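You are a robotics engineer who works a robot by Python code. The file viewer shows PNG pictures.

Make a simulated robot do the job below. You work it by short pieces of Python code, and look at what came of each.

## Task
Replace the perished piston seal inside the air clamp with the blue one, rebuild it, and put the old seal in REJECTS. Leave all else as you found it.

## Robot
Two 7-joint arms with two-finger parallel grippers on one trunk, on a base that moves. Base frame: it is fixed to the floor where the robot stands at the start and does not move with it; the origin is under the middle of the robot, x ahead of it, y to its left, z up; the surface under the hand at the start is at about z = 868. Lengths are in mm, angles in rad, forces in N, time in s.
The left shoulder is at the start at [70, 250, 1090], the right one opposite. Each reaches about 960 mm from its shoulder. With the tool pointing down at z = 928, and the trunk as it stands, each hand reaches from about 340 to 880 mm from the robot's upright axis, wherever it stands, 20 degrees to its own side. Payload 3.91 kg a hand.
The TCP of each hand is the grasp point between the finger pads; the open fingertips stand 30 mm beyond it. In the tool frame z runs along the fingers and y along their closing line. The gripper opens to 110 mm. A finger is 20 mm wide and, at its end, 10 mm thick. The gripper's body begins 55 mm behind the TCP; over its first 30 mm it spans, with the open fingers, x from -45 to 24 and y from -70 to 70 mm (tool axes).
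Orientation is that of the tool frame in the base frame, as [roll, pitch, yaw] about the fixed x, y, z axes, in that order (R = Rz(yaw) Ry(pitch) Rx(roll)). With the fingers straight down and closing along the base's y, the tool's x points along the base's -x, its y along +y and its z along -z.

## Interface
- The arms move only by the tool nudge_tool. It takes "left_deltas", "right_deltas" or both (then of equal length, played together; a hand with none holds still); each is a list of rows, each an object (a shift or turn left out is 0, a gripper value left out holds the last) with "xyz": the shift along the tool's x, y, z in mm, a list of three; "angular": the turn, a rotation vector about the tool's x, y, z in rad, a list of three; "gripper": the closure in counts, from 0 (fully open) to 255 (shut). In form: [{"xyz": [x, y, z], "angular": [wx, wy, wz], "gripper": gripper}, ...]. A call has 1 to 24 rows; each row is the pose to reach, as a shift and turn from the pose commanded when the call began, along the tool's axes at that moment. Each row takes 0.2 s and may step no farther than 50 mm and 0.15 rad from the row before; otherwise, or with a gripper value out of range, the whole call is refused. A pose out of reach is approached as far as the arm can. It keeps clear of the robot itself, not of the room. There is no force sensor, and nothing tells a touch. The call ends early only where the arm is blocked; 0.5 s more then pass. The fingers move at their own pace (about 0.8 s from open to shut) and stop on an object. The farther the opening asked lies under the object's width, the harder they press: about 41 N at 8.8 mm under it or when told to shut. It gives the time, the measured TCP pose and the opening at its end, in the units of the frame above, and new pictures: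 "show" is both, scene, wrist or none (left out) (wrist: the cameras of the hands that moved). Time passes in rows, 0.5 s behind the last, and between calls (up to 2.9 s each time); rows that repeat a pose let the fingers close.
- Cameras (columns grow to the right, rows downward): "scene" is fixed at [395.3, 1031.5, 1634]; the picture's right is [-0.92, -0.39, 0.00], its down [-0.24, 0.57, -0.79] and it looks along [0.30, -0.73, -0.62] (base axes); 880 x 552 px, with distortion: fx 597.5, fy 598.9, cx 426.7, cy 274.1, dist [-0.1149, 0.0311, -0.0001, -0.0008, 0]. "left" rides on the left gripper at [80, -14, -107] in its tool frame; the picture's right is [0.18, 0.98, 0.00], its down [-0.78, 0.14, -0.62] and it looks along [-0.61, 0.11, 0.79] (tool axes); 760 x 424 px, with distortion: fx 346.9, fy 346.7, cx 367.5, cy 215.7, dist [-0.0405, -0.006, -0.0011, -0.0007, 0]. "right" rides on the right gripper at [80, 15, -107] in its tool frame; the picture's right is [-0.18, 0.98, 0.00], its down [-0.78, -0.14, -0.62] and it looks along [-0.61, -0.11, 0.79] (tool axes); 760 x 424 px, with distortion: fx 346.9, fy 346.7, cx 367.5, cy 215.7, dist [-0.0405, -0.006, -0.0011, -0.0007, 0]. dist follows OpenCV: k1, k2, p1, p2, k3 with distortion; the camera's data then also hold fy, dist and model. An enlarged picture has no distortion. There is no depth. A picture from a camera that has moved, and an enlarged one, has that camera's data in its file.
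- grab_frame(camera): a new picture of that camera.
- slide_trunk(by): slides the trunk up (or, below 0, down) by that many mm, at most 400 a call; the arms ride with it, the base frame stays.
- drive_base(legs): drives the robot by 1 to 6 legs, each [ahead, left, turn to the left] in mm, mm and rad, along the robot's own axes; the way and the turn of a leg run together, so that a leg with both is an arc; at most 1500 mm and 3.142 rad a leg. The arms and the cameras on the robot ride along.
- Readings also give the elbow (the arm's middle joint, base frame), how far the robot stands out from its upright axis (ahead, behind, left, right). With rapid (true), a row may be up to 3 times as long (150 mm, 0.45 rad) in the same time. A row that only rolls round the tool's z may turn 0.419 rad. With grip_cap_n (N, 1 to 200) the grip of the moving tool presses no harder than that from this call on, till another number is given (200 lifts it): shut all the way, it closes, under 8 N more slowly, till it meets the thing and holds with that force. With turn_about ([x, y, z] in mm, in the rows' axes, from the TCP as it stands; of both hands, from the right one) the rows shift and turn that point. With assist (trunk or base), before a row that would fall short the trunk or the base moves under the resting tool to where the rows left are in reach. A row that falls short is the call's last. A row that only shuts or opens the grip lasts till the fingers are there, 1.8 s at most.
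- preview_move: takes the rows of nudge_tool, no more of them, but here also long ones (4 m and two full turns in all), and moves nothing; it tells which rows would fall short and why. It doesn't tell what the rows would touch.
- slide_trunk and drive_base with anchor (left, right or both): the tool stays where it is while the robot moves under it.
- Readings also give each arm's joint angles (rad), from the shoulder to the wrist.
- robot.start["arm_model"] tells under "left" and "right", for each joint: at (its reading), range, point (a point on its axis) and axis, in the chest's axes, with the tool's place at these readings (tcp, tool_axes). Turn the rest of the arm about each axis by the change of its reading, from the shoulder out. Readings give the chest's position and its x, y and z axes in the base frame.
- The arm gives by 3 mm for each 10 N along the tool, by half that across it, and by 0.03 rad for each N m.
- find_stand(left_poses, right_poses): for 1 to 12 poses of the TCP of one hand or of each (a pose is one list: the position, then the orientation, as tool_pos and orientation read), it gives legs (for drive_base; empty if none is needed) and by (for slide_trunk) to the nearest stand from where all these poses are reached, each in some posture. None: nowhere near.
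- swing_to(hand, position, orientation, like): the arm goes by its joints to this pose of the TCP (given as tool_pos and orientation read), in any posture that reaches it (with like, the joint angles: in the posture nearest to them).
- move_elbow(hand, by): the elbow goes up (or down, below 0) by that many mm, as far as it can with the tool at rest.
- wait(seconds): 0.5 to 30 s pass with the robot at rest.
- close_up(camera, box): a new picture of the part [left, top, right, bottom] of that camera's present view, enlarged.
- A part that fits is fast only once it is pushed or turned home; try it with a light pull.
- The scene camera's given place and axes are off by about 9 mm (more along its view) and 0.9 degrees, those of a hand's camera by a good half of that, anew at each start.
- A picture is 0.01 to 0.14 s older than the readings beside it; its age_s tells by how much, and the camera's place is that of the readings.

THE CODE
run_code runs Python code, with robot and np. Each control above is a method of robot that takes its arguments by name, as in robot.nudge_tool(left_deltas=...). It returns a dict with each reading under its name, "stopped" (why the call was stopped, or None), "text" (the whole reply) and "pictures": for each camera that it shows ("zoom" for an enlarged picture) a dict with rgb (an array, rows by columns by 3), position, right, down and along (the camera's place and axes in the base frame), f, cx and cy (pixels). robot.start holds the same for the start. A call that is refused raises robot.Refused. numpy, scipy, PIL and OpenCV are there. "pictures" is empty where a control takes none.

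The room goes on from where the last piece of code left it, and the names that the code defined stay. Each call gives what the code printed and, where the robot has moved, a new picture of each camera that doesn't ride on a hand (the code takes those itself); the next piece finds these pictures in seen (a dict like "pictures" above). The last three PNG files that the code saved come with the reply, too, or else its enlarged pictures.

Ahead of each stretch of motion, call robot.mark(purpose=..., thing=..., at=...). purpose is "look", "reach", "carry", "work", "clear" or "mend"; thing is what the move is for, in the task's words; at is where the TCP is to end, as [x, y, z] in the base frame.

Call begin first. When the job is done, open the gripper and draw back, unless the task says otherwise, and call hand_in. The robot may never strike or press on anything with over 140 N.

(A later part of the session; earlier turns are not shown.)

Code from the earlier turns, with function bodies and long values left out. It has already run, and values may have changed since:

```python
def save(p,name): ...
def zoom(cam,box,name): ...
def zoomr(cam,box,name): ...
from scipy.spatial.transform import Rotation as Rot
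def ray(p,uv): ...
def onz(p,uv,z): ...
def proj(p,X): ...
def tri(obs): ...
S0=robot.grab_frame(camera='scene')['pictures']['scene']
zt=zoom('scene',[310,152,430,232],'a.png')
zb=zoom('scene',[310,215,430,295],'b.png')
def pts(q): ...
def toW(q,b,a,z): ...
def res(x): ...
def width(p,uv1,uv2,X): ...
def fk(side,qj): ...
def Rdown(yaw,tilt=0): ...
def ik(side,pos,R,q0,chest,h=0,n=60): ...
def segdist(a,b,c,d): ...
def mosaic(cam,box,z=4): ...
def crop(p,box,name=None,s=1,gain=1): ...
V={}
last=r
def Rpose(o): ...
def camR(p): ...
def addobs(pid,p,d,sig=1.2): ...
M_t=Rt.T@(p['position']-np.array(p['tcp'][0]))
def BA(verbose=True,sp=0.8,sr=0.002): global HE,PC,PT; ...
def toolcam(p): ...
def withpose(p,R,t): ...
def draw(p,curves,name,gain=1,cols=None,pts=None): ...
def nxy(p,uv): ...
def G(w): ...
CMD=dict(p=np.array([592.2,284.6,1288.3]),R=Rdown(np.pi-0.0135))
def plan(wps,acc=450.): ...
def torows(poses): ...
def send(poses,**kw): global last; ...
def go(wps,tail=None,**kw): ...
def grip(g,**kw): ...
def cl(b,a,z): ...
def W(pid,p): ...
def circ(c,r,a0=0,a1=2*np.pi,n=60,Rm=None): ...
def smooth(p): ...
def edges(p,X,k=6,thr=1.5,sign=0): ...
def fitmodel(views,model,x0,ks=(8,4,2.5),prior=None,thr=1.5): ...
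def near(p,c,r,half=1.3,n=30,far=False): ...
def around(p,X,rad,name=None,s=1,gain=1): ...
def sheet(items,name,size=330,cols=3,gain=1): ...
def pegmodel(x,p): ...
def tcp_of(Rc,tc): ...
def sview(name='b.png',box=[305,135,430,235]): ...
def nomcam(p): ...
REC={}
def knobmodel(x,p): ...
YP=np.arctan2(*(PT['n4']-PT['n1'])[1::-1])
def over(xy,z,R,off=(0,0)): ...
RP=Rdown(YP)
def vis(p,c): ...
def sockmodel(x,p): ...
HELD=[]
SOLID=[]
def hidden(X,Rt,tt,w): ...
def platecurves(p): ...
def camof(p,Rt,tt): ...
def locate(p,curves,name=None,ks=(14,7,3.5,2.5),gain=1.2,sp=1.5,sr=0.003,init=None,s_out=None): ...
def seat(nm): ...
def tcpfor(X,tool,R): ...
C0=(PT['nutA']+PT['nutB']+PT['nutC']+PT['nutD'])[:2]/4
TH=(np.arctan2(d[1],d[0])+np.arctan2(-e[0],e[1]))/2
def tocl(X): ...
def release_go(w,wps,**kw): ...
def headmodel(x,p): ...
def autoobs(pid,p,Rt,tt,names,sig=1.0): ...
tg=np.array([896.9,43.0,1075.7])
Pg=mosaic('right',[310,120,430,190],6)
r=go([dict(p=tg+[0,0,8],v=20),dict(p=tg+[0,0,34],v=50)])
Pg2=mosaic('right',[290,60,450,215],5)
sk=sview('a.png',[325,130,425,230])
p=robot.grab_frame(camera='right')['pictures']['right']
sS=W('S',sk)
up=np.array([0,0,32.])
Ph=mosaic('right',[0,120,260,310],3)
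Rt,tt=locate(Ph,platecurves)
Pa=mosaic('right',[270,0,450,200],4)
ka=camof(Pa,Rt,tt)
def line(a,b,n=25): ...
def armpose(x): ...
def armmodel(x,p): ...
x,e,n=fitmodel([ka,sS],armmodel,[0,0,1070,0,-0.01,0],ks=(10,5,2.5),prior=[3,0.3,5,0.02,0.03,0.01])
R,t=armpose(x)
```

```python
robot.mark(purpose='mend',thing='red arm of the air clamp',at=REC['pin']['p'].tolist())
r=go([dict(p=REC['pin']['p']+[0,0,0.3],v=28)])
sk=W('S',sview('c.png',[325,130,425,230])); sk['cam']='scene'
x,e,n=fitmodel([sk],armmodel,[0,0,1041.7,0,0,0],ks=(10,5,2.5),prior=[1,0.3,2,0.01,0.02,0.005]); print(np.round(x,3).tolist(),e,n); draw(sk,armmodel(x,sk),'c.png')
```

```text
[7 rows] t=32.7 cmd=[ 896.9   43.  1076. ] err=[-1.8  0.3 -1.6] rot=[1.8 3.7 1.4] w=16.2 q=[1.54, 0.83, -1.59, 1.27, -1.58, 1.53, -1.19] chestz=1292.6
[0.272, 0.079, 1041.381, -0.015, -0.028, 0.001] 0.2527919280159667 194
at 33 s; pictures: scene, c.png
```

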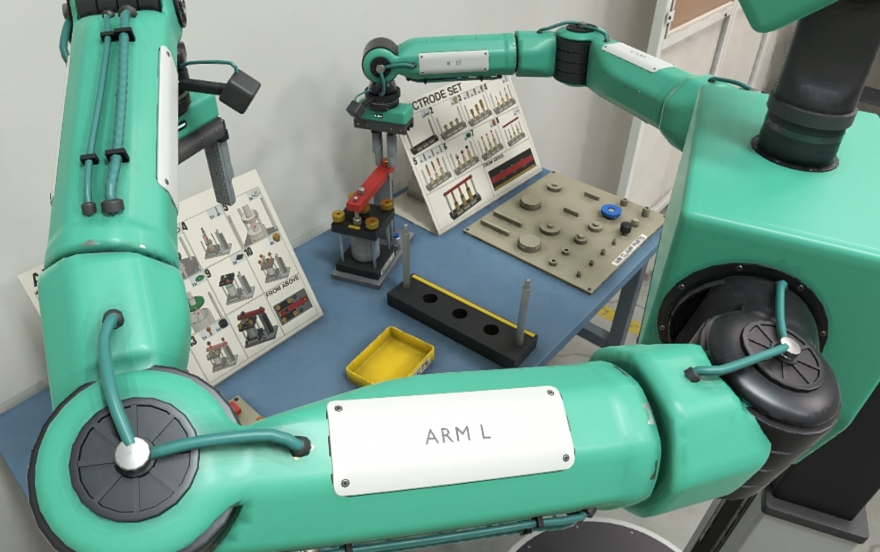

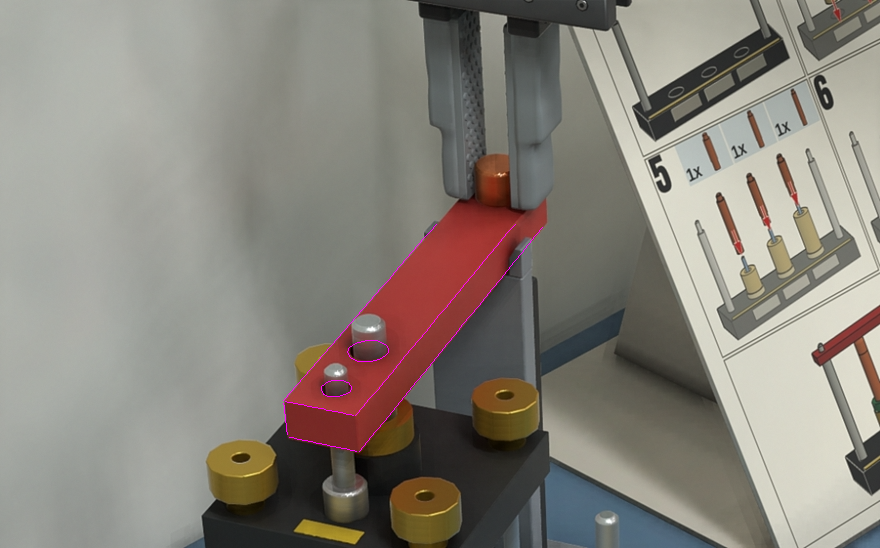

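```python
p0=CMD['p']+[0,0,-1.5]
robot.mark(purpose='reach',thing='red arm of the air clamp',at=cl(0,-52,1056).tolist())
send([(p0,CMD['R'],None),(p0,CMD['R'],G(42))])
bias=np.array([0.6,0,0.8])
r=go([dict(p=p0+[0,0,9],r=6,v=80),dict(p=cl(-0.3,-52,1083)+bias,r=16,v=150),dict(p=cl(-0.3,-52,1055.5)+bias,v=80)],tail=255)
HELD[:]=[('box',(-81,-14,12),(92,14,28))]
Pa=mosaic('right',[260,0,470,290],3); crop(Pa,[0,0,3000,3000],'a.png',gain=1.2); sk=W('S',sview('c.png',[325,130,425,230]))
Ph=mosaic('right',[0,120,260,310],3); Rt,tt=locate(Ph,platecurves)
REC['arm']=dict(p=CMD['p'].copy(),R=CMD['R'].copy(),pic=Pa,w=r['right_width'],loc=(Rt,tt))
```

```text
[2 rows] t=33.4 cmd=[ 896.9   43.  1074.5] err=[-2.4  0.8 -1. ] rot=[3.8 3.8 2.5] w=41.3 q=[1.54, 0.83, -1.59, 1.27, -1.58, 1.52, -1.19] chestz=1292.6
[7 rows] t=35.4 cmd=[ 894.4  109.7 1056.3] err=[-2.6  1.7 -3.8] rot=[1.5 8.7 2.5] w=27.6 q=[1.54, 0.75, -1.62, 1.33, -1.57, 1.49, -1.06] chestz=1288.1
locate: n 744 of 769 med 0.23 vs reading [ 1.  -0.4  1.1] [-0.1 -4.1 -1.5] | vs cmd [-0.57, 0.74, -2.07] [ 2.9  1.6 -0.1]
at 35 s; pictures: scene, a.png, c.png
```

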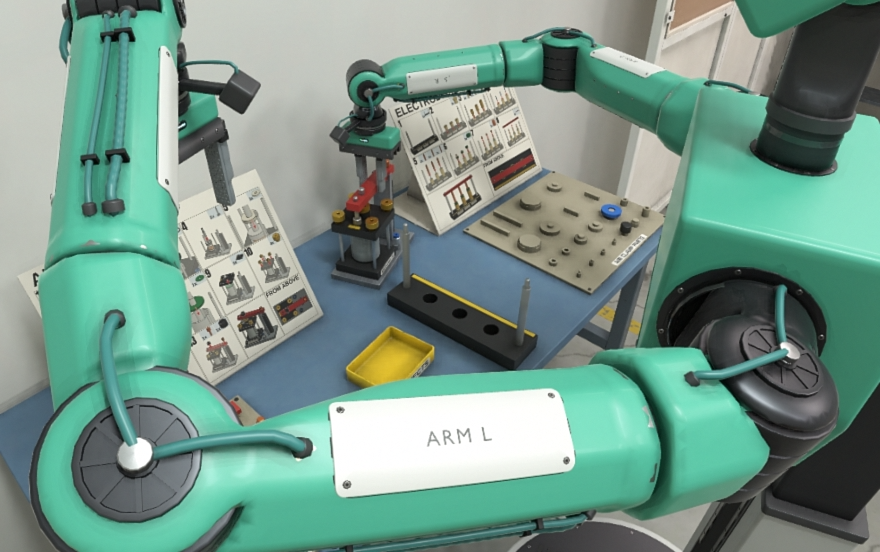

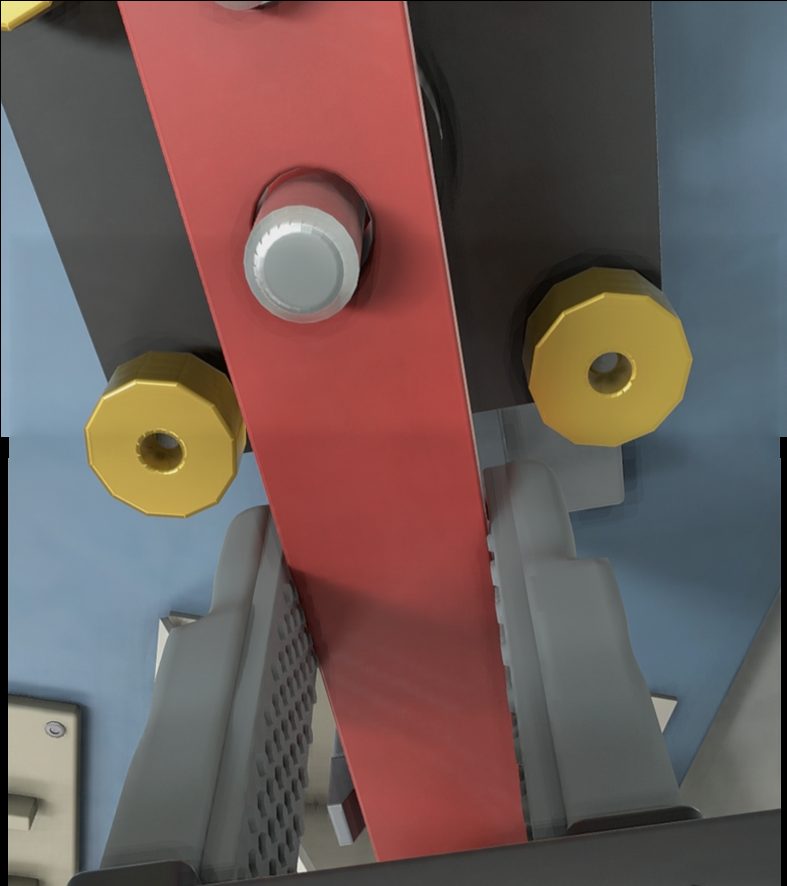

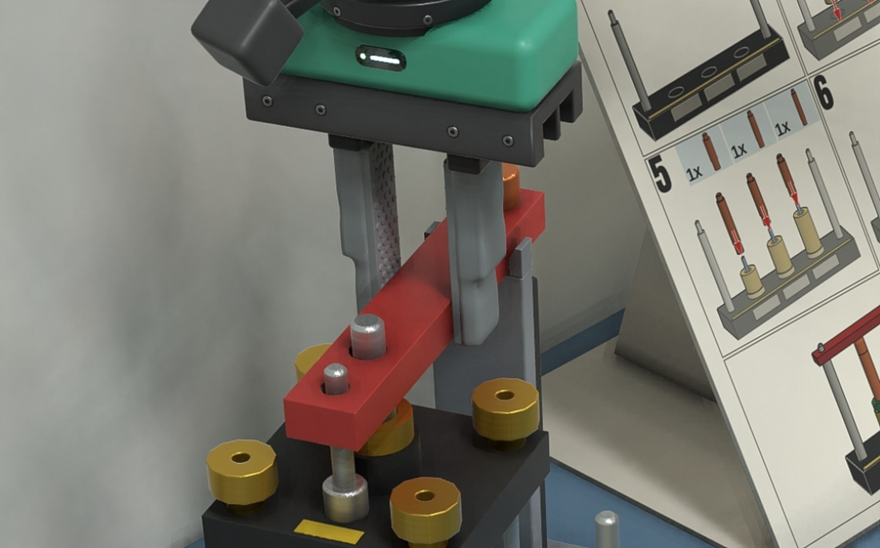

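```python
autoobs('r6',Ph,Rt,tt,['n1','n2','n3','fit1','fit2','oring','greenpeg','orangepeg','whitepeg','barrelpeg','bushpeg'],0.8)
addobs('r6',Pa,dict(nutB=(161,451),nutD=(611,373)),1.2)
HE0=HE.copy(); PT0=dict(PT); PC0=dict(PC)
s=BA()
print({k:np.round(PT[k]-PT0[k],1).tolist() for k in('n1','n4','pinsock','barrelpeg','nutA','nutB','nutC','nutD','knob')})
S2=W('S',V['s2'])
for nm,c in dict(r1=[(662,303),(675,292),(760,330),(749,341)],r2=[(791,208),(802,198),(886,235),(876,246)],hA=[(236,330),(249,318),(411,393),(400,403)],hB=[(157,381),(170,369),(335,448),(324,459)]).items():
    X=np.array([onz(S2,u,877.8) for u in c]); print(nm,X.mean(0),np.linalg.norm(X[1]-X[2]),np.linalg.norm(X[0]-X[1]))
```

```text
rms 0.44884773007677586 worst [('r2', 'armA', 2.5), ('S', 'oring', 2.0), ('S', 'LA2', 1.4), ('r3', 'oring', 1.4), ('k1', 'nutD', 1.4)]
HE [1.78, 2.78, -1.28] [2.2, -4.5, 13.1] sd [0.35, 0.26, 0.45] [1.6, 1.3, 1.4]
r0 [ 0.4 -0.2  0. ] [ 0.9 -1.  -1. ]
r1 [ 0.1 -0.5  0.2] [-2.   0.3  0.2]
r2 [ 0.3  0.1 -0.1] [-0.2  0.8  0.9]
S [-8.   7.4  4. ] [-6.4 -0.  -3.1]
r3 [-0.7  0.8  0.2] [ 0.4 -1.3  0.1]
k1 [-0.2 -0.7 -0.4] [ 0.   1.1 -0.8]
r4 [-0.4  0.7 -0.2] [0.1 0.3 0. ]
r5 [ 0.2 -0.4 -0.2] [-0.  -1.6  0.8]
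r6 [0.3 0.2 0.4] [-0.3  0.6 -0.6]
{'n1': [-0.1, 0.1, 0.2], 'n4': [-0.1, 0.1, 0.1], 'pinsock': [-0.0, 0.2, 0.1], 'barrelpeg': [-0.1, 0.3, -0.0], 'nutA': [-0.3, 0.1, -0.0], 'nutB': [-0.2, 0.2, -0.1], 'nutC': [-0.2, 0.1, -0.1], 'nutD': [-0.0, -1.2, -2.2], 'knob': [-0.2, 0.1, -0.1]}
r1 [ 532.8 -208.8  877.8] 39.843896971121374 10.63553830358314
r2 [ 499.8 -301.8  877.8] 40.80786520625278 10.275782174610482
hA [ 665.1 -118.   877.8] 78.30540560433198 10.612964827637187
hB [681.6 -70.8 877.8] 79.16412972079037 10.159928306374274
at 35 s; pictures: none, as the robot has not moved
```

```python
Rt,tt=tcp_of(*PC['r6']); print(tt-CMD['p']); REC['arm']['loc']=(Rt,tt)
ARMN=np.array([516.3,-255.3,877.8]); p0=CMD['p'].copy()
tg=np.array([ARMN[0]+0.5,ARMN[1]-0.5,928])
robot.mark(purpose='carry',thing='red arm of the air clamp',at=[516.3,-255.3,905.5])
r=go([dict(p=p0+[0,0,8],v=25),dict(p=p0+[0,0,32],v=55),dict(p=[p0[0],p0[1],1150],r=40),dict(p=[tg[0],tg[1],1050],R=RP,r=70),dict(p=tg+[0,0,20]),dict(p=tg,v=70)],show='wrist'); save(r['pictures']['right'],'a.png')
Ph=mosaic('right',[150,0,700,250],2.5); SOLID[:]=[(399.7,-173.4,877,896,13.5),(443.1,-239.4,877,886,25.5)]
Rt,tt=locate(Ph,platecurves,'b.png'); sk=W('S',sview('c.png',[325,150,425,230]))
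```

```text
[-0.3  0.8 -2.2]
[22 rows] t=40.9 cmd=[ 516.8 -255.8  928. ] err=[ 0.4 -2.  -2.6] rot=[-1.7  1.2  3.3] w=27.6 q=[1.42, 1.79, -1.91, 1.7, -1.61, 1.08, -1.34] chestz=1285.8
locate: n 175 of 180 med 0.22 vs reading [0.2 0.7 0.8] [-0.7 -0.7 -2.5] | vs cmd [0.67, -1.14, -1.37] [-2.3 -1.8 -0.7]
at 41 s; pictures: scene, a.png, b.png, c.png
```

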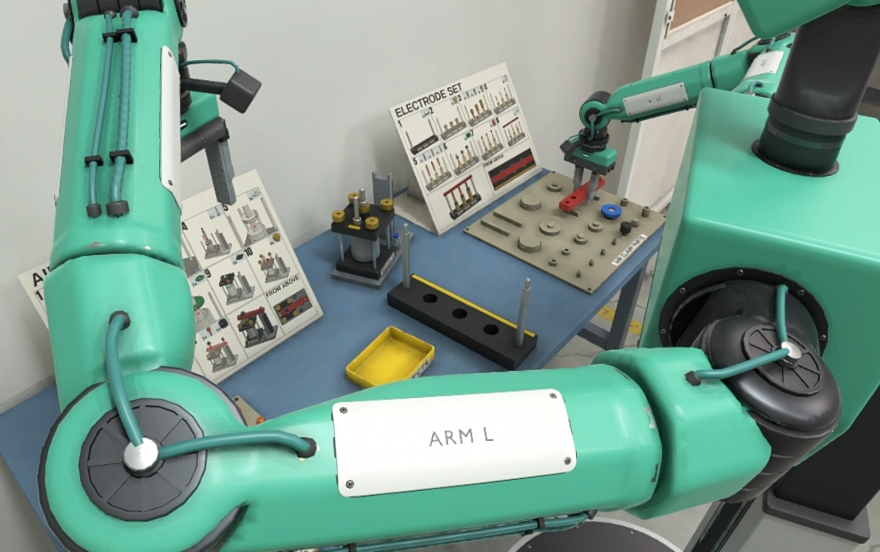

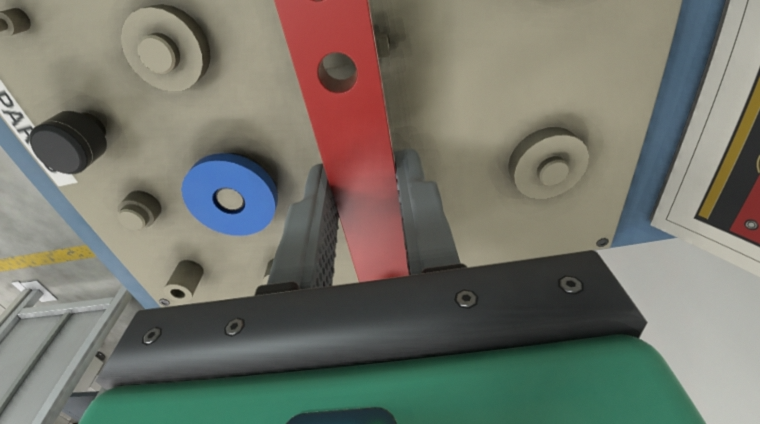

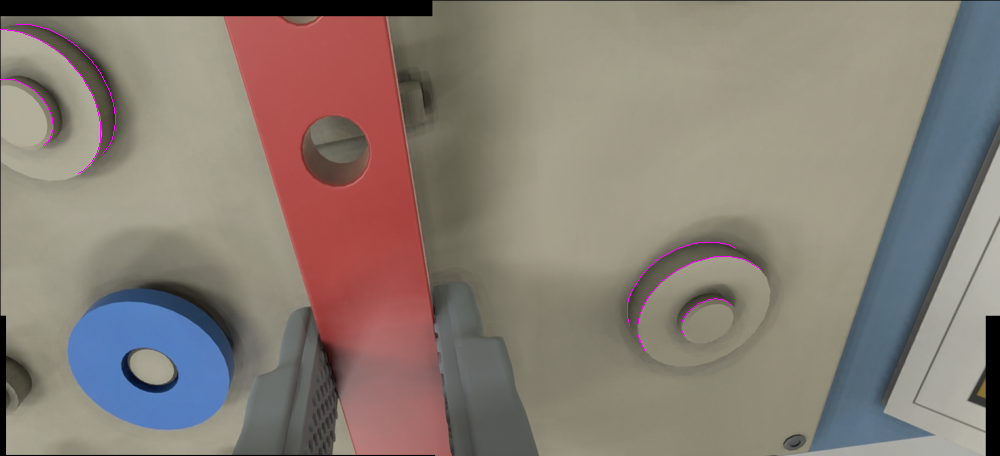

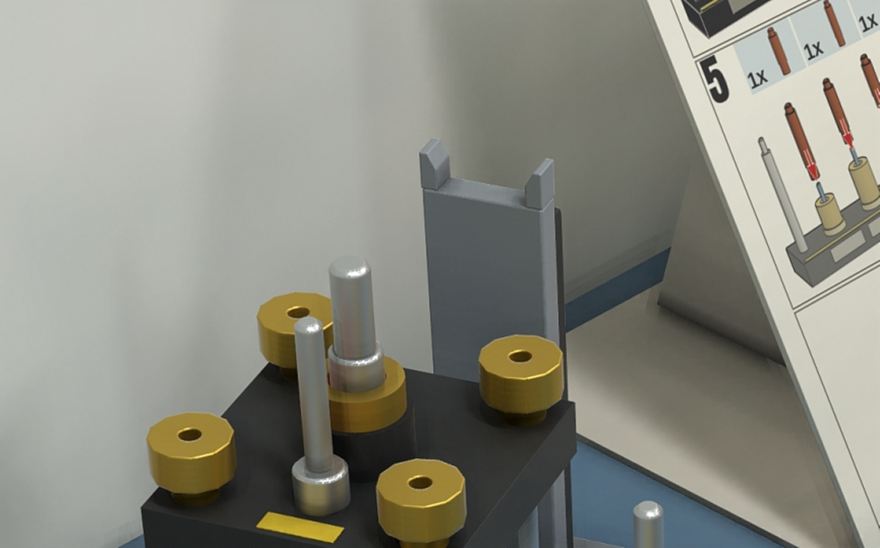

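```python
LOCA=(Rt,tt)
def clv(X): X=np.atleast_2d(np.array(X,float)); c,s_=np.cos(TH),np.sin(TH); return np.stack([C0[0]+c*X[:,0]-s_*X[:,1],C0[1]+s_*X[:,0]+c*X[:,1],X[:,2]],1)
C0=(PT['nutA']+PT['nutB']+PT['nutC']+PT['nutD'])[:2]/4
d=(PT['nutC']-PT['nutA']+PT['nutD']-PT['nutB']); e=(PT['nutA']-PT['nutB']+PT['nutC']-PT['nutD']); TH=(np.arctan2(d[1],d[0])+np.arctan2(-e[0],e[1]))/2; YC=np.pi/2+TH; RC=Rdown(YC); print(C0,TH)
for k in('nutA','nutB','nutC','nutD','guide','knob','Y1','Y2','Y3','Y4','hA','hB','fitting','pintop','LC1','LC2'): print(k,tocl(PT[k]))
p3=W('r3',V['r3']); 
for uv in((857,157),(828,83),(742,58),(683,88),(643,146)): X=tocl(onz(p3,uv,1009.8))-[36,36,0]; print('C',np.hypot(*X[:2]),np.degrees(np.arctan2(X[1],X[0])))
for uv in((60,272),(92,214),(135,196),(228,231),(191,410)): X=tocl(onz(p3,uv,1009.8))-[-36,36,0]; print('A',np.hypot(*X[:2]),np.degrees(np.arctan2(X[1],X[0])))
p6=W('r6',Pa)
for uv in((692,359),(604,293),(612,446)): X=tocl(onz(p6,uv,1009.8))-[36,-36,0]; print('D',np.hypot(*X[:2]),np.degrees(np.arctan2(X[1],X[0])))
for uv in((85,428),(186,517),(132,380)): X=tocl(onz(p6,uv,1009.8))-[-36,-36,0]; print('B',np.hypot(*X[:2]),np.degrees(np.arctan2(X[1],X[0])))
print('rod top',tocl(tri([(p6,(298,272)),(sk,(349,263))])[0]))
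```

```text
[891.1 161.5] 0.04965125603412228
nutA [ -36.    36.1 1009.6]
nutB [ -36.1  -35.9 1009.7]
nutC [  35.8   36.1 1010. ]
nutD [  36.3  -36.3 1008.9]
guide [  -0.5   26.9 1048.9]
knob [  -0.3    0.8 1059.6]
Y1 [-12.   38.3 990.5]
Y2 [-12.1  46.  990.3]
Y3 [ 11.9  46.  990.1]
Y4 [ 11.8  37.8 989.9]
hA [-47.8  48.  990.2]
hB [-48.2 -47.  989.9]
fitting [-39.  -72.1 908.1]
pintop [  -0.4 -118.  1055.3]
LC1 [-48.2 -35.1 889.2]
LC2 [-48.6 -34.8 878. ]
C 12.177971483670149 0.1788072374002386
C 12.507623136492168 40.883265984220934
C 12.501685813241005 89.34596744699955
C 12.781015183302115 121.90231731221101
C 13.426885980586553 153.793822913577
A 12.34607582662436 150.60485298477914
A 12.35396685433662 113.2456471078292
A 12.230058079847858 86.67974141529832
A 12.213780348413033 32.212341625208225
A 12.38470329936534 -90.58077624491392
D 12.331499206383755 -0.17849037606416845
D 12.417399020854788 90.52778135874384
D 12.299343579409008 -92.47442353704353
B 12.247689403300729 149.5321100079781
B 12.221553860565605 -89.02128982336802
B 12.44625931293872 92.24241651111384
rod top [  -0.4    0.1 1053.7]
at 41 s; pictures: none, as the robot has not moved
```

```python
S0c=W('S',S0); tv=np.array([np.cos(YP),np.sin(YP),0]); nv=np.array([np.sin(YP),-np.cos(YP),0])
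def onplane(p,uv,X0,n): o,d=ray(p,uv); return o+d*((np.array(X0)-o)@n)/(d@n)
b1=onz(S0c,(324,316),863); print('sign1',b1,onplane(S0c,(255,169),b1,tv))
b2=onz(S0c,(438,236),863); print('sign2',b2,onplane(S0c,(389,108),b2,tv))
print('table back',onz(S0c,(0,412),862),onz(S0c,(300,245),862), onz(S0c,(300,245),862)@nv, cl(0,0,0)@nv)
Rt,tt=LOCA
robot.mark(purpose='carry',thing='red arm of the air clamp',at=[516.3,-255.3,905.5])
tg=CMD['p']+(np.array([ARMN[0],ARMN[1],905.4])-tt)
r=go([dict(p=tg+[0,0,6],v=60),dict(p=tg,v=20)])
Pq=mosaic('right',[150,0,700,250],2.5); Rt,tt=locate(Pq,platecurves); print(tt); z=zoom('scene',[545,170,635,230],'b.png')
```

```text
sign1 [896.2 332.5 863. ] [1038.1  282.9 1126.2]
sign2 [794.5  -2.4 863. ] [ 930.5  -49.9 1128.8]
table back [1284.9  762.9  862. ] [1066.5  148.8  862. ] 957.7317926820973 788.0255645957474
[4 rows] t=42.0 cmd=[ 515.6 -254.2  906.8] err=[ 0.8 -0.4  2.2] rot=[-12.2   1.5   3.3] w=27.6 q=[1.4, 1.77, -1.94, 1.69, -1.62, 1.03, -1.32] chestz=1286.9
locate: n 159 of 180 med 0.24 vs reading [0.1 0.2 0.5] [-0.7 -0.8 -2.7] | vs cmd [0.78, -0.47, 2.84] [-11.9  -1.8  -0.7]
[ 516.4 -254.6  909.6]
at 42 s; pictures: scene, b.png
```

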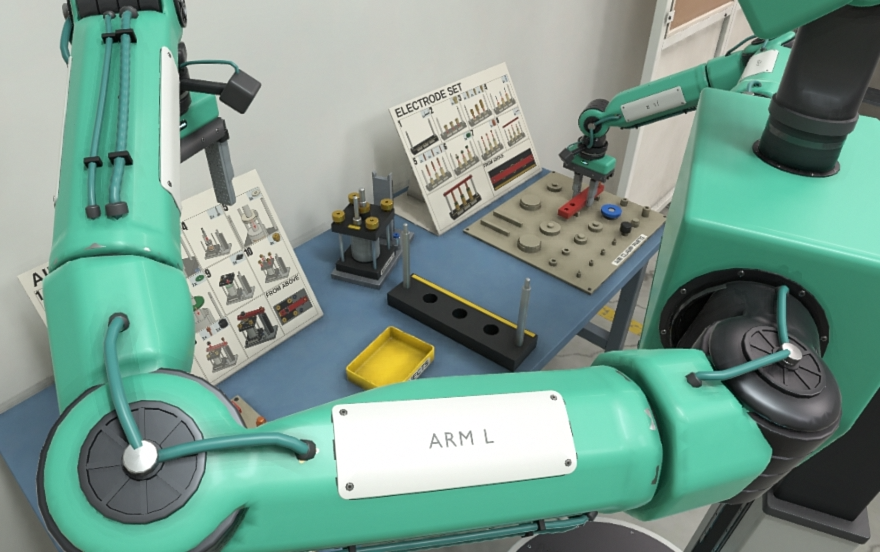

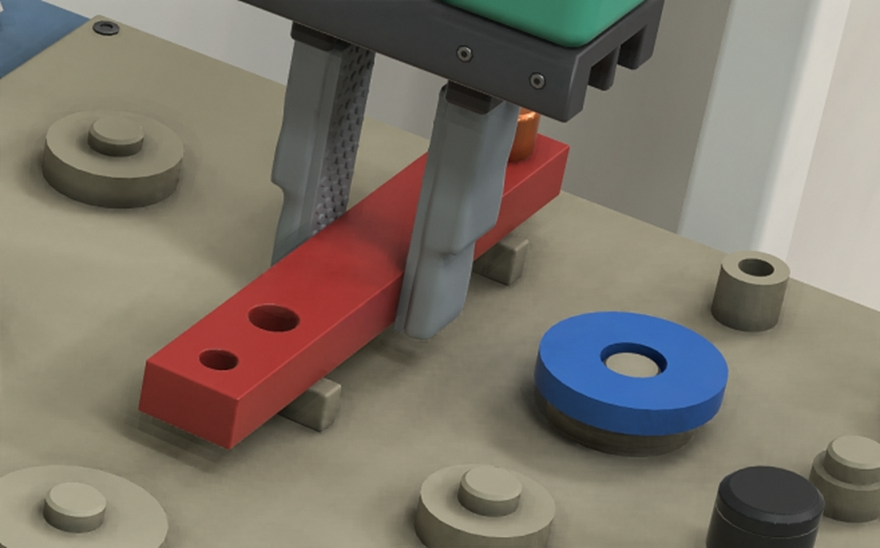

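```python
z=W('S',zoom('scene',[570,170,620,205],'a.png'))
z2=W('S',zoom('scene',[545,170,635,230],'b.png')); z2['cam']='scene'
def armposeW(x): return Rot.from_euler('z',YP-np.pi/2+x[3]).as_matrix()@Rot.from_rotvec([x[4],x[5],0]).as_matrix(),np.array(x[:3])
def armmodelW(x,p):
    R,t=armposeW(x); f=lambda X:np.array(X,float)@R.T+t; w=14;a0=39.5;a1=-132.5
    if p['cam']=='scene': C=[line((w,a0,0),(w,-40,0)),line((-w,a0,0),(-w,-35,0)),line((-w,-85,0),(-w,-130,0),10),line((-w,a0,-15),(-w,-35,-15)),line((-w,-85,-15),(-w,-130,-15),10),line((-w+1,a0,0),(w-1,a0,0)),line((-w+1,a0,-15),(w-1,a0,-15)),line((w,a0,-1),(w,a0,-14),8),circ((0,0,0),7.2,n=30),circ((0,26,0),5.3,n=30),line((-w,a1,-1),(-w,a1,-14),8)]
    else: C=[line((w,20,0),(w,-40,0)),line((-w,20,0),(-w,-40,0)),circ((0,0,0),7.2,n=40)]
    return [f(X) for X in C]
kq=camof(Pq,Rt,tt); c=tt+Rt@[52,0,13]
x,e,n=fitmodel([z2,kq],armmodelW,[c[0],c[1],c[2]-1,0,-0.02,0],ks=(14,7,3),prior=[2,2,3,0.01,0.03,0.005]); print(np.round(x,3).tolist(),e,n); draw(z2,armmodelW(x,z2),'b.png')
R,t=armposeW(x); print('under side at rails',t+R@[0,-3,-15],t+R@[0,-101,-15],'pin',t+R@[0,-119,-15])
pin=t+R@[0,-119,-15]
print('plate edge t',PT['screwD']@tv-8,'pin t',pin@tv, (onz(W('r1',crop(V['r1'],[0,0,3000,3000],s=0.7)),(80,310),867.5))@tv,(onz(W('r1',crop(V['r1'],[0,0,3000,3000],s=0.7)),(62,310),861.5))@tv)
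draw(z,[circ(t+R@[0,-119,0],9),circ(t+R@[0,-119,13.5],9)],'a.png')
```

```text
[533.483, -206.028, 894.77, -0.002, -0.011, 0.002] 0.28213601993782145 302
under side at rails [ 532.4 -209.   879.8] [ 499.9 -301.4  880.8] pin [ 493.9 -318.4  881. ]
plate edge t -178.023774336653 pin t -137.7181001250574 -176.55874883864257 -186.2315232534057
at 42 s; pictures: b.png, a.png
```

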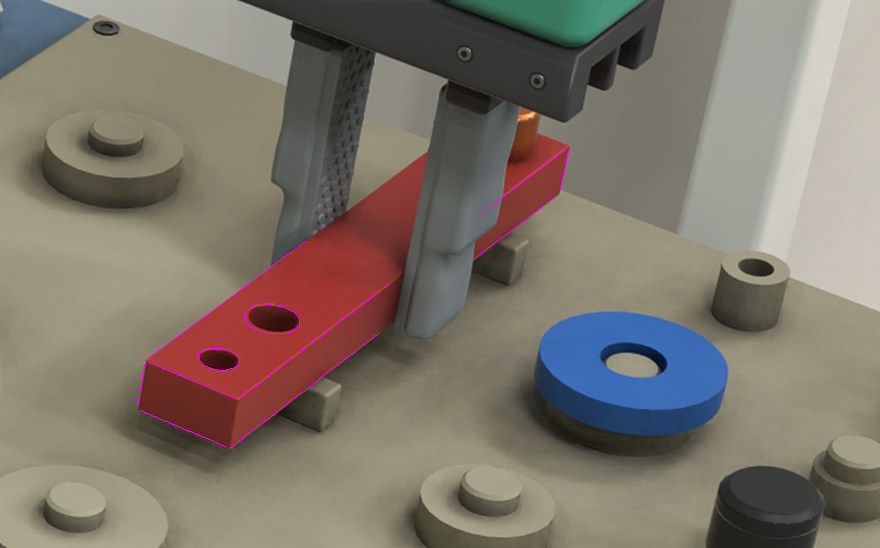

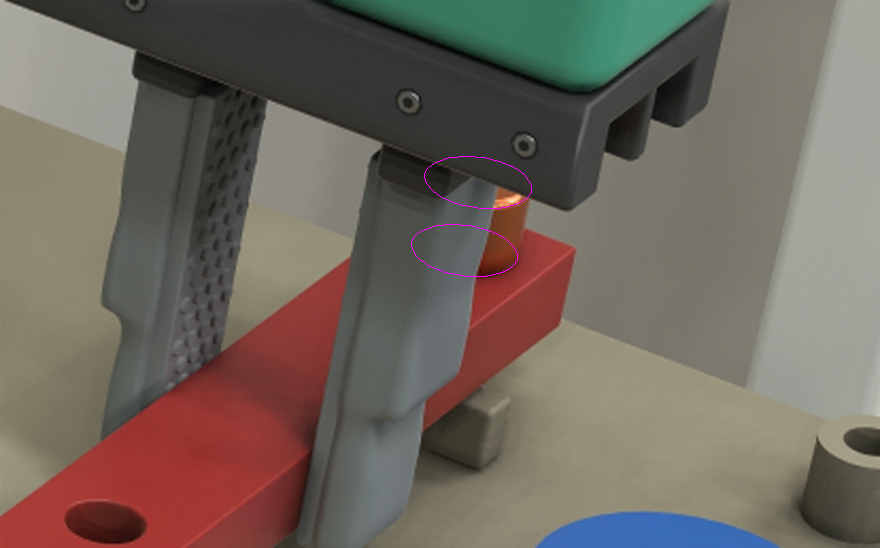

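```python
Rn=Rot.from_rotvec(nv*-0.027).as_matrix()@RP; pn=CMD['p']+[0,0,2.6]+tv*0.5
send([(pn,Rn,None),(pn,Rn,None)])
robot.mark(purpose='clear',thing='red arm of the air clamp',at=(pn+[0,0,40]).tolist())
send([(pn,Rn,G(42))])
REC['arm']['nest']=dict(p=pn.copy(),R=Rn.copy()); HELD[:]=[]
Pq=mosaic('right',[150,0,700,250],2.5); Rt,tt=locate(Pq,platecurves); REC['arm']['nestloc']=(Rt,tt); REC['arm']['nestpic']=Pq
NUT=dict(A=(-36,36,np.pi/4),B=(-36,-36,-np.pi/12),C=(36,36,-np.pi/4),D=(36,-36,-np.pi/12))
def to_clamp(tg,R,g,zc=1160,v=60,first=None):
    p0=CMD['p'].copy(); d=np.r_[(tg-p0)[:2],0]; d/=np.linalg.norm(d)
    w=[dict(p=[p0[0],p0[1],p0[2]+22],v=first or 120),dict(p=[p0[0],p0[1],1040],r=70),dict(p=[tg[0],tg[1],max(zc,tg[2]+55)],R=R,r=45),dict(p=tg+[0,0,20]),dict(p=tg,v=v)]
    if g is not None: w[2]['g']=g
    return w
b,a,dy=NUT['A']; tg=cl(b,a,1070)
robot.mark(purpose='reach',thing='brass nut of the air clamp',at=cl(b,a,1028).tolist())
r=go(to_clamp(tg,Rdown(YC+dy),G(35)),show='wrist'); save(r['pictures']['right'],'a.png'); z=zoom('scene',[545,170,635,230],'c.png')
V['r7']=mosaic('right',[270,0,520,260],3); crop(V['r7'],[0,0,3000,3000],'b.png',gain=1.3)
```

```text
[2 rows] t=42.7 cmd=[ 515.8 -253.7  909.4] err=[ 0.7 -0.7 -0.1] rot=[ 7.1 -0.8  1.2] w=27.6 q=[1.4, 1.77, -1.94, 1.69, -1.63, 1.04, -1.31] chestz=1287.6
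[1 rows] t=43.3 cmd=[ 515.8 -253.7  909.4] err=[ 0.1 -0.6 -1.3] rot=[2.4 0.8 0.2] w=41.2 q=[1.39, 1.76, -1.94, 1.7, -1.64, 1.03, -1.3] chestz=1287.6
locate: n 155 of 180 med 0.25 vs reading [0.8 0.1 0.7] [-0.8 -0.9 -2.1] | vs cmd [1.18, -0.77, -1.05] [ 2.3 -3.3 -1.9]
[20 rows] t=48.4 cmd=[ 853.4  195.7 1070. ] err=[-0.6 -1.5 -2.8] rot=[-2.7  2.4  5.2] w=35.5 q=[1.55, 0.71, -1.62, 1.53, -1.59, 1.51, -1.6] chestz=1288.0
at 48 s; pictures: scene, a.png, c.png, b.png
```

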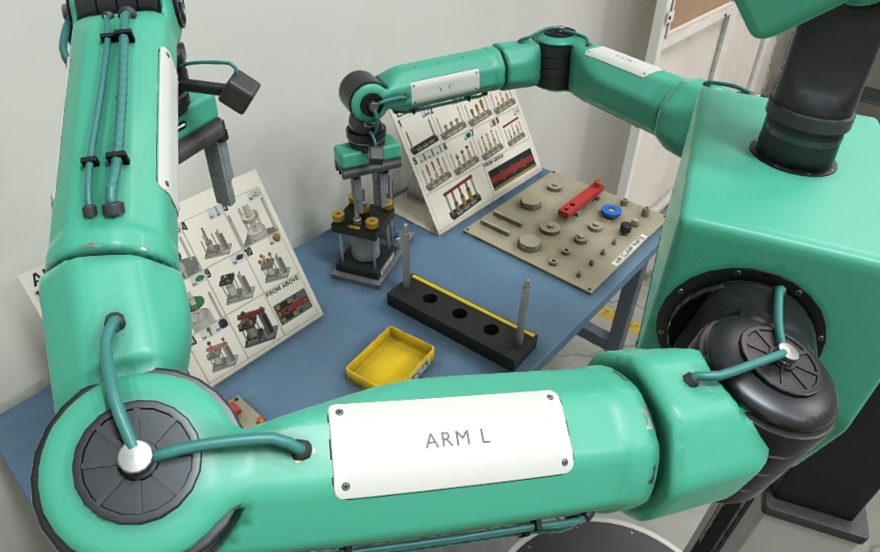

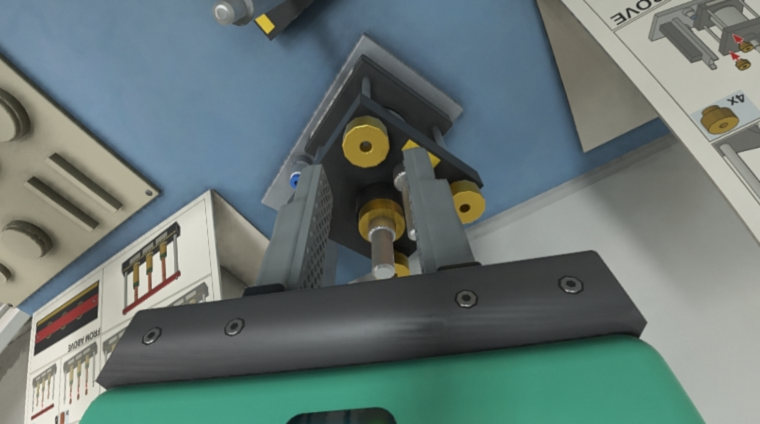

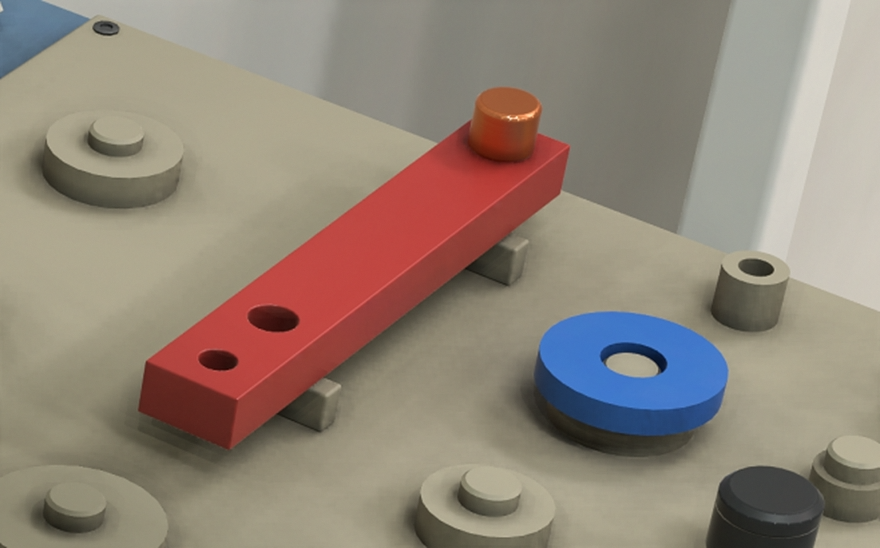

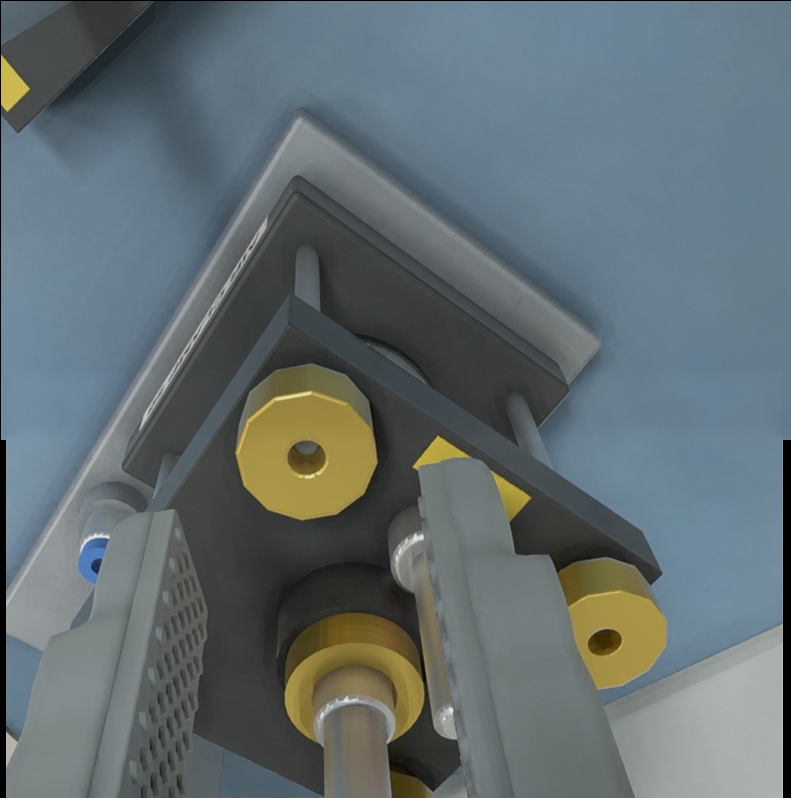

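```python
V['r7p']=mosaic('right',[0,60,200,300],3); SOLID[:]=[]
Rt,tt=locate(V['r7p'],platecurves)
autoobs('r7',V['r7p'],Rt,tt,['oring','barrelpeg','screwC'],1.2)
addobs('r7',V['r7'],dict(nutA=(307,459),nutC=(604,641),hA=(290,322),Y2=(439,437),Y3=(531,497)),1.2)
PT0=dict(PT); s=BA()
print({k:np.round(PT[k]-PT0[k],1).tolist() for k in('n1','n4','pinsock','barrelpeg','nutA','nutB','nutC','nutD','knob')})
C0=(PT['nutA']+PT['nutB']+PT['nutC']+PT['nutD'])[:2]/4
def facing(p,X,n): return (np.array(p['position'])-clv(X)[0])@(clv([n[0],n[1],0])[0]-clv([0,0,0])[0])>0
def boxedges(p,w,a0,a1,z0,z1,m=3,bottom=True,n=18):
    C=[]
    for P,Q,nn in(((w,a0-m),(w,a1+m),(1,0)),((-w,a0-m),(-w,a1+m),(-1,0)),((-w+m,a0),(w-m,a0),(0,1)),((-w+m,a1),(w-m,a1),(0,-1))):
        C.append(clv(line((*P,z1),(*Q,z1),n)))
        if bottom and facing(p,(*P,z0),nn): C.append(clv(line((*P,z0),(*Q,z0),n)))
    return C
def rodedges(p,b,a,r,z0,z1,n=10):
    c=cl(b,a,0); d=(np.array(p['position'])-c)[:2]; D=np.linalg.norm(d); al=np.arctan2(d[1],d[0]); be=np.arccos(min(1,r/D))
    return [line(np.r_[c[:2]+r*np.array([np.cos(al+s*be),np.sin(al+s*be)]),z0],np.r_[c[:2]+r*np.array([np.cos(al+s*be),np.sin(al+s*be)]),z1],n) for s in(-1,1)]
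def nutedges(b,a,z,ph=0,R=12.45):
    return [clv(line((b+R*np.cos(t),a+R*np.sin(t),z),(b+R*np.cos(t+np.pi/6),a+R*np.sin(t+np.pi/6),z),5)[1:4]) for t in np.arange(12)*np.pi/6+ph]
DM=dict(bw=54,ba0=60,ba1=-138,bz=874,kw=48,kz=892.5,hw=48,hz0=972,hz1=990,nz=1009.7)
def bodymodel(x,p):
    D=dict(zip(DM,x))
    C=boxedges(p,D['bw'],D['ba0'],D['ba1'],862,D['bz'],bottom=False)+boxedges(p,D['kw'],D['kw'],-D['kw'],D['bz'],D['kz'])+boxedges(p,D['hw'],D['hw'],-D['hw'],D['hz0'],D['hz1'])
    for k,(b,a,_) in NUT.items(): C+=nutedges(b,a,D['nz'])
    return C
vs=[W('r7',V['r7']),W('r3',V['r3']),W('r2',V['r2c']),W('S',zb),W('r6',Pa),W('r5',V['r5'])]
x,e,n=fitmodel(vs,bodymodel,list(DM.values()),ks=(5,3,2),prior=[1]*10); print(dict(zip(DM,np.round(x,2).tolist())),e,n)
draw(vs[0],bodymodel(x,vs[0]),'a.png',gain=1.5); draw(vs[3],bodymodel(x,vs[3]),'b.png',gain=1.3); draw(vs[2],bodymodel(x,vs[2]),'c.png',gain=1.3); XB=x
```

```text
locate: n 82 of 90 med 0.19 vs reading [ 0.   0.1 -0.2] [ 0.5 -0.  -0.1] | vs cmd [0.0, 0.13, -2.87] [-0.8  0.3  4.3]
rms 0.45775245969290257 worst [('r2', 'armA', 2.5), ('S', 'oring', 1.9), ('r3', 'oring', 1.5), ('r2', 'guide', 1.5), ('S', 'LA2', 1.4)]
HE [1.78, 2.77, -1.33] [2.4, -4.5, 13.0] sd [0.34, 0.25, 0.45] [1.5, 1.2, 1.4]
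r0 [ 0.4 -0.2 -0. ] [ 0.9 -1.  -0.9]
r1 [ 0.2 -0.5  0.3] [-1.9  0.3  0.3]
r2 [ 0.2  0.3 -0.1] [-0.1  0.7  1.1]
S [-8.4  7.8  4.2] [-6.5 -0.3 -3.3]
r3 [-0.7  1.1  0.2] [ 0.5 -1.3  0.4]
k1 [-0.1 -0.4 -0.5] [ 0.1  1.1 -0.8]
r4 [-0.4  0.7 -0.3] [0.1 0.3 0.1]
r5 [ 0.4 -0.2 -0.2] [ 0.1 -1.6  0.9]
r6 [0.3 0.4 0.3] [-0.4  0.6 -0.5]
r7 [-0.2 -1.3  0.3] [-0.3  0.1 -0.8]
{'n1': [-0.0, 0.0, -0.2], 'n4': [-0.1, 0.1, -0.1], 'pinsock': [-0.0, -0.1, -0.2], 'barrelpeg': [0.1, 0.0, -0.2], 'nutA': [0.1, 0.2, 0.0], 'nutB': [0.0, 0.2, -0.1], 'nutC': [0.0, 0.3, -0.3], 'nutD': [0.1, 0.2, -0.2], 'knob': [0.0, 0.3, -0.1]}
{'bw': 54.47, 'ba0': 59.79, 'ba1': -138.8, 'bz': 874.93, 'kw': 47.91, 'kz': 892.2, 'hw': 48.07, 'hz0': 972.05, 'hz1': 989.27, 'nz': 1009.5} 0.40894793069122026 1215
at 48 s; pictures: a.png, b.png, c.png
```

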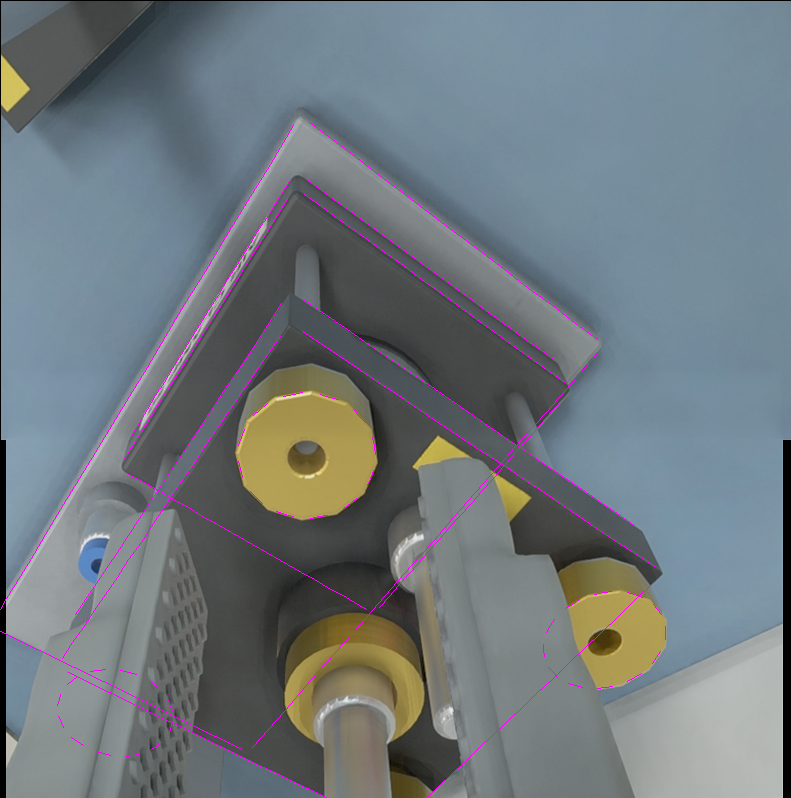

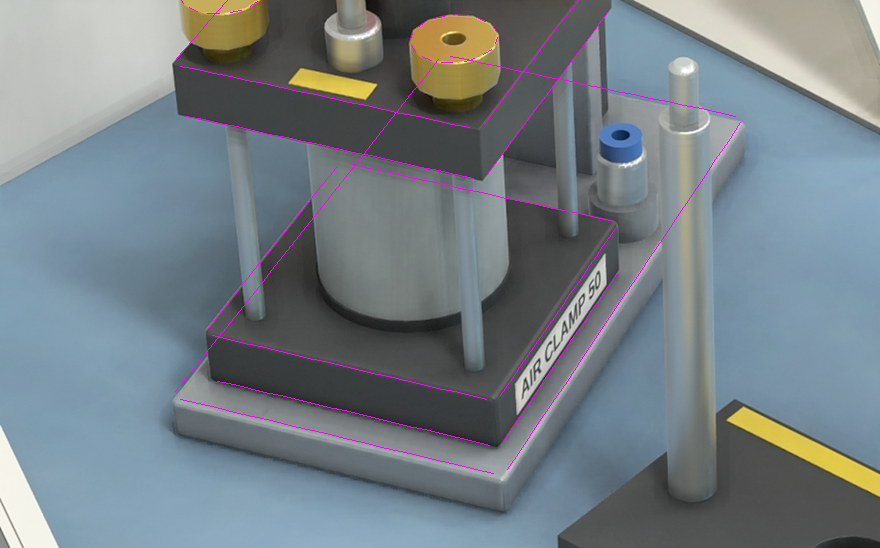

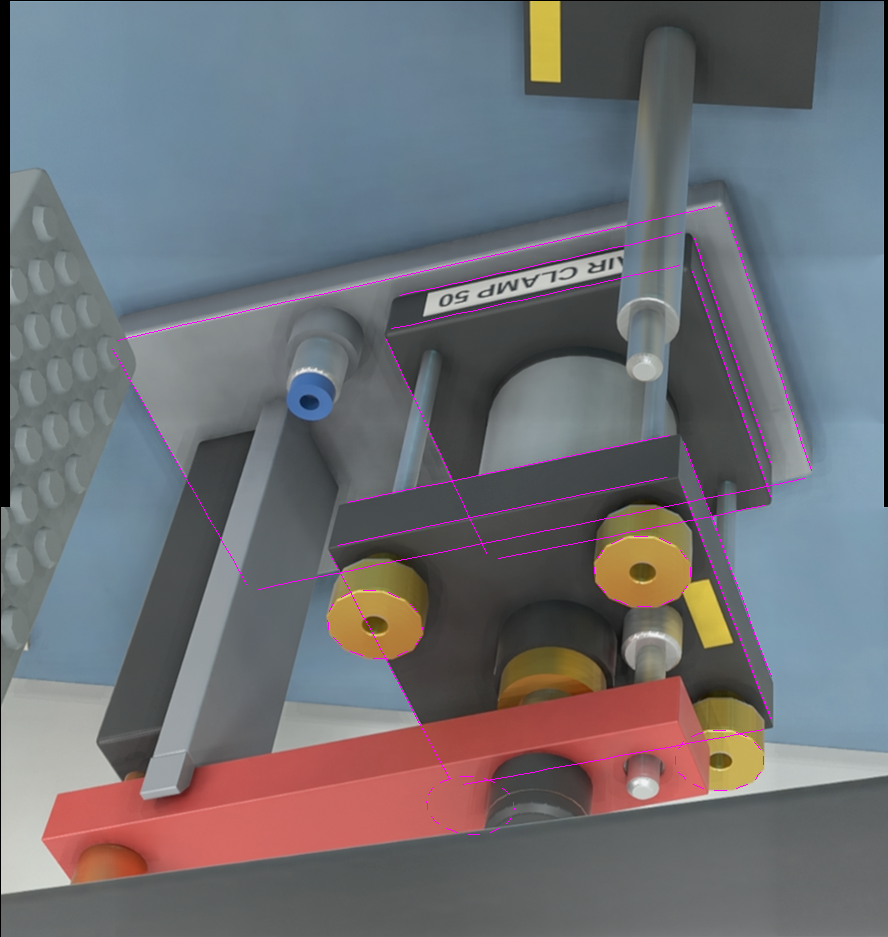

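```python
DM=dict(zip(DM,XB)); DM['hz1']=989.5; DM['hz0']=971.7
ST=dict(head=True,nuts={k:0. for k in 'ABCD'},barrel=True)
_hid0=hidden
def hidden(X,Rt,tt,w):
    h=_hid0(X,Rt,tt,w); c=tt+Rt@(M_t+HE[:3]); L=np.linalg.norm(X-c,axis=1)[:,None,None]
    Q=X[:,None]+(c-X)[:,None]/L*np.arange(1.5,200,1.5)[None,:,None]
    d=Q[...,:2]-C0; b=np.cos(TH)*d[...,0]+np.sin(TH)*d[...,1]; a=-np.sin(TH)*d[...,0]+np.cos(TH)*d[...,1]; z=Q[...,2]
    bx=lambda w_,a0,a1,z0,z1:(np.abs(b)<w_)&(a<a0)&(a>a1)&(z>z0)&(z<z1)
    cy=lambda b0,a0,r,z0,z1:((b-b0)**2+(a-a0)**2<r*r)&(z>z0)&(z<z1)
    H=bx(47.3,47.3,-47.3,875.5,891.5)|bx(20.5,-90,-102,875,1043)|bx(13,-105,-135,875,1013)|cy(0,0,8.5,892,1027)|cy(0,0,6.5,892,1054)|cy(-39,-72,10,875,906)|cy(39,-72,10,875,906)|cy(0,0,29.5,892,972 if ST['barrel'] else 935)
    if ST['head']: H|=bx(47.4,47.4,-47.4,972.5,988.9)|cy(0,0,16,989,1018)|cy(0,26.5,8.5,989,1003)|cy(0,26.5,4.5,989,1050)
    for k,(b0,a0,_) in NUT.items():
        H|=cy(b0,a0,2.5,892,1003)
        if k in ST['nuts']: H|=cy(b0,a0,11.9,994,1009)
    return h|H.any(1)
def clampcurves(p):
    D=DM; C=boxedges(p,D['bw'],D['ba0'],D['ba1'],862,D['bz'],bottom=False,n=24)+boxedges(p,D['kw'],D['kw'],-D['kw'],D['bz'],D['kz'],bottom=False)
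    if ST['head']:
        C+=boxedges(p,D['hw'],D['hw'],-D['hw'],D['hz0'],D['hz1'],bottom=False,n=24)
        C+=[clv(line((-11,46,989.9),(11,46,989.9),10)),clv(line((-11,38,989.9),(11,38,989.9),10)),clv(line((-12,39,989.9),(-12,45,989.9),5)),clv(line((12,39,989.9),(12,45,989.9),5))]
    for k,(b,a,_) in NUT.items():
        if k in ST['nuts'] and ST['nuts'][k] is not None: C+=nutedges(b,a,D['nz'],ST['nuts'][k])
        if not ST['head']: C+=rodedges(p,b,a,3,900,995,16)
    return C
Rt,tt=locate(V['r7'],clampcurves,'a.png',gain=1.4); print(tcp_of(*PC['r7'])[1]-tt)
CMD['p']=tt.copy(); b,a,dy=NUT['A']; tg=cl(b,a,1028.3)
r=go([dict(p=tg+[0,0,22],v=80,r=8),dict(p=tg,v=60)],tail=255)
HELD[:]=[('cyl',0,0,18,38,12.5)]
Pn=mosaic('right',[270,0,520,260],3); Rt,tt=locate(Pn,clampcurves,'b.png',gain=1.4); print(tocl(tt+Rt@[0,0,25]))
REC['A']=dict(p=CMD['p'].copy(),R=CMD['R'].copy(),pic=Pn,w=r['right_width'],loc=(Rt,tt))
```

```text
locate: n 197 of 200 med 0.24 vs reading [0.5 0.1 0.2] [ 1.7 -2.7 -2.3] | vs cmd [0.51, 0.06, -2.39] [ 0.4 -2.4  2.1]
[-0.1  0.1  0.2]
[5 rows] t=50.1 cmd=[ 853.4  195.9 1028.3] err=[-1.4  0.   0.9] rot=[-1.2  1.1  5.2] w=23.2 q=[1.5, 0.7, -1.63, 1.52, -1.63, 1.46, -1.6] chestz=1288.0
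locate: n 131 of 138 med 0.25 vs reading [ 0.8  0.1 -0.1] [ 0.5 -2.5 -1.3] | vs cmd [-0.26, 0.29, 0.38] [ 1.3 -1.8  2.8]
[ -36.2   36.3 1003.7]
at 50 s; pictures: scene, a.png, b.png
```

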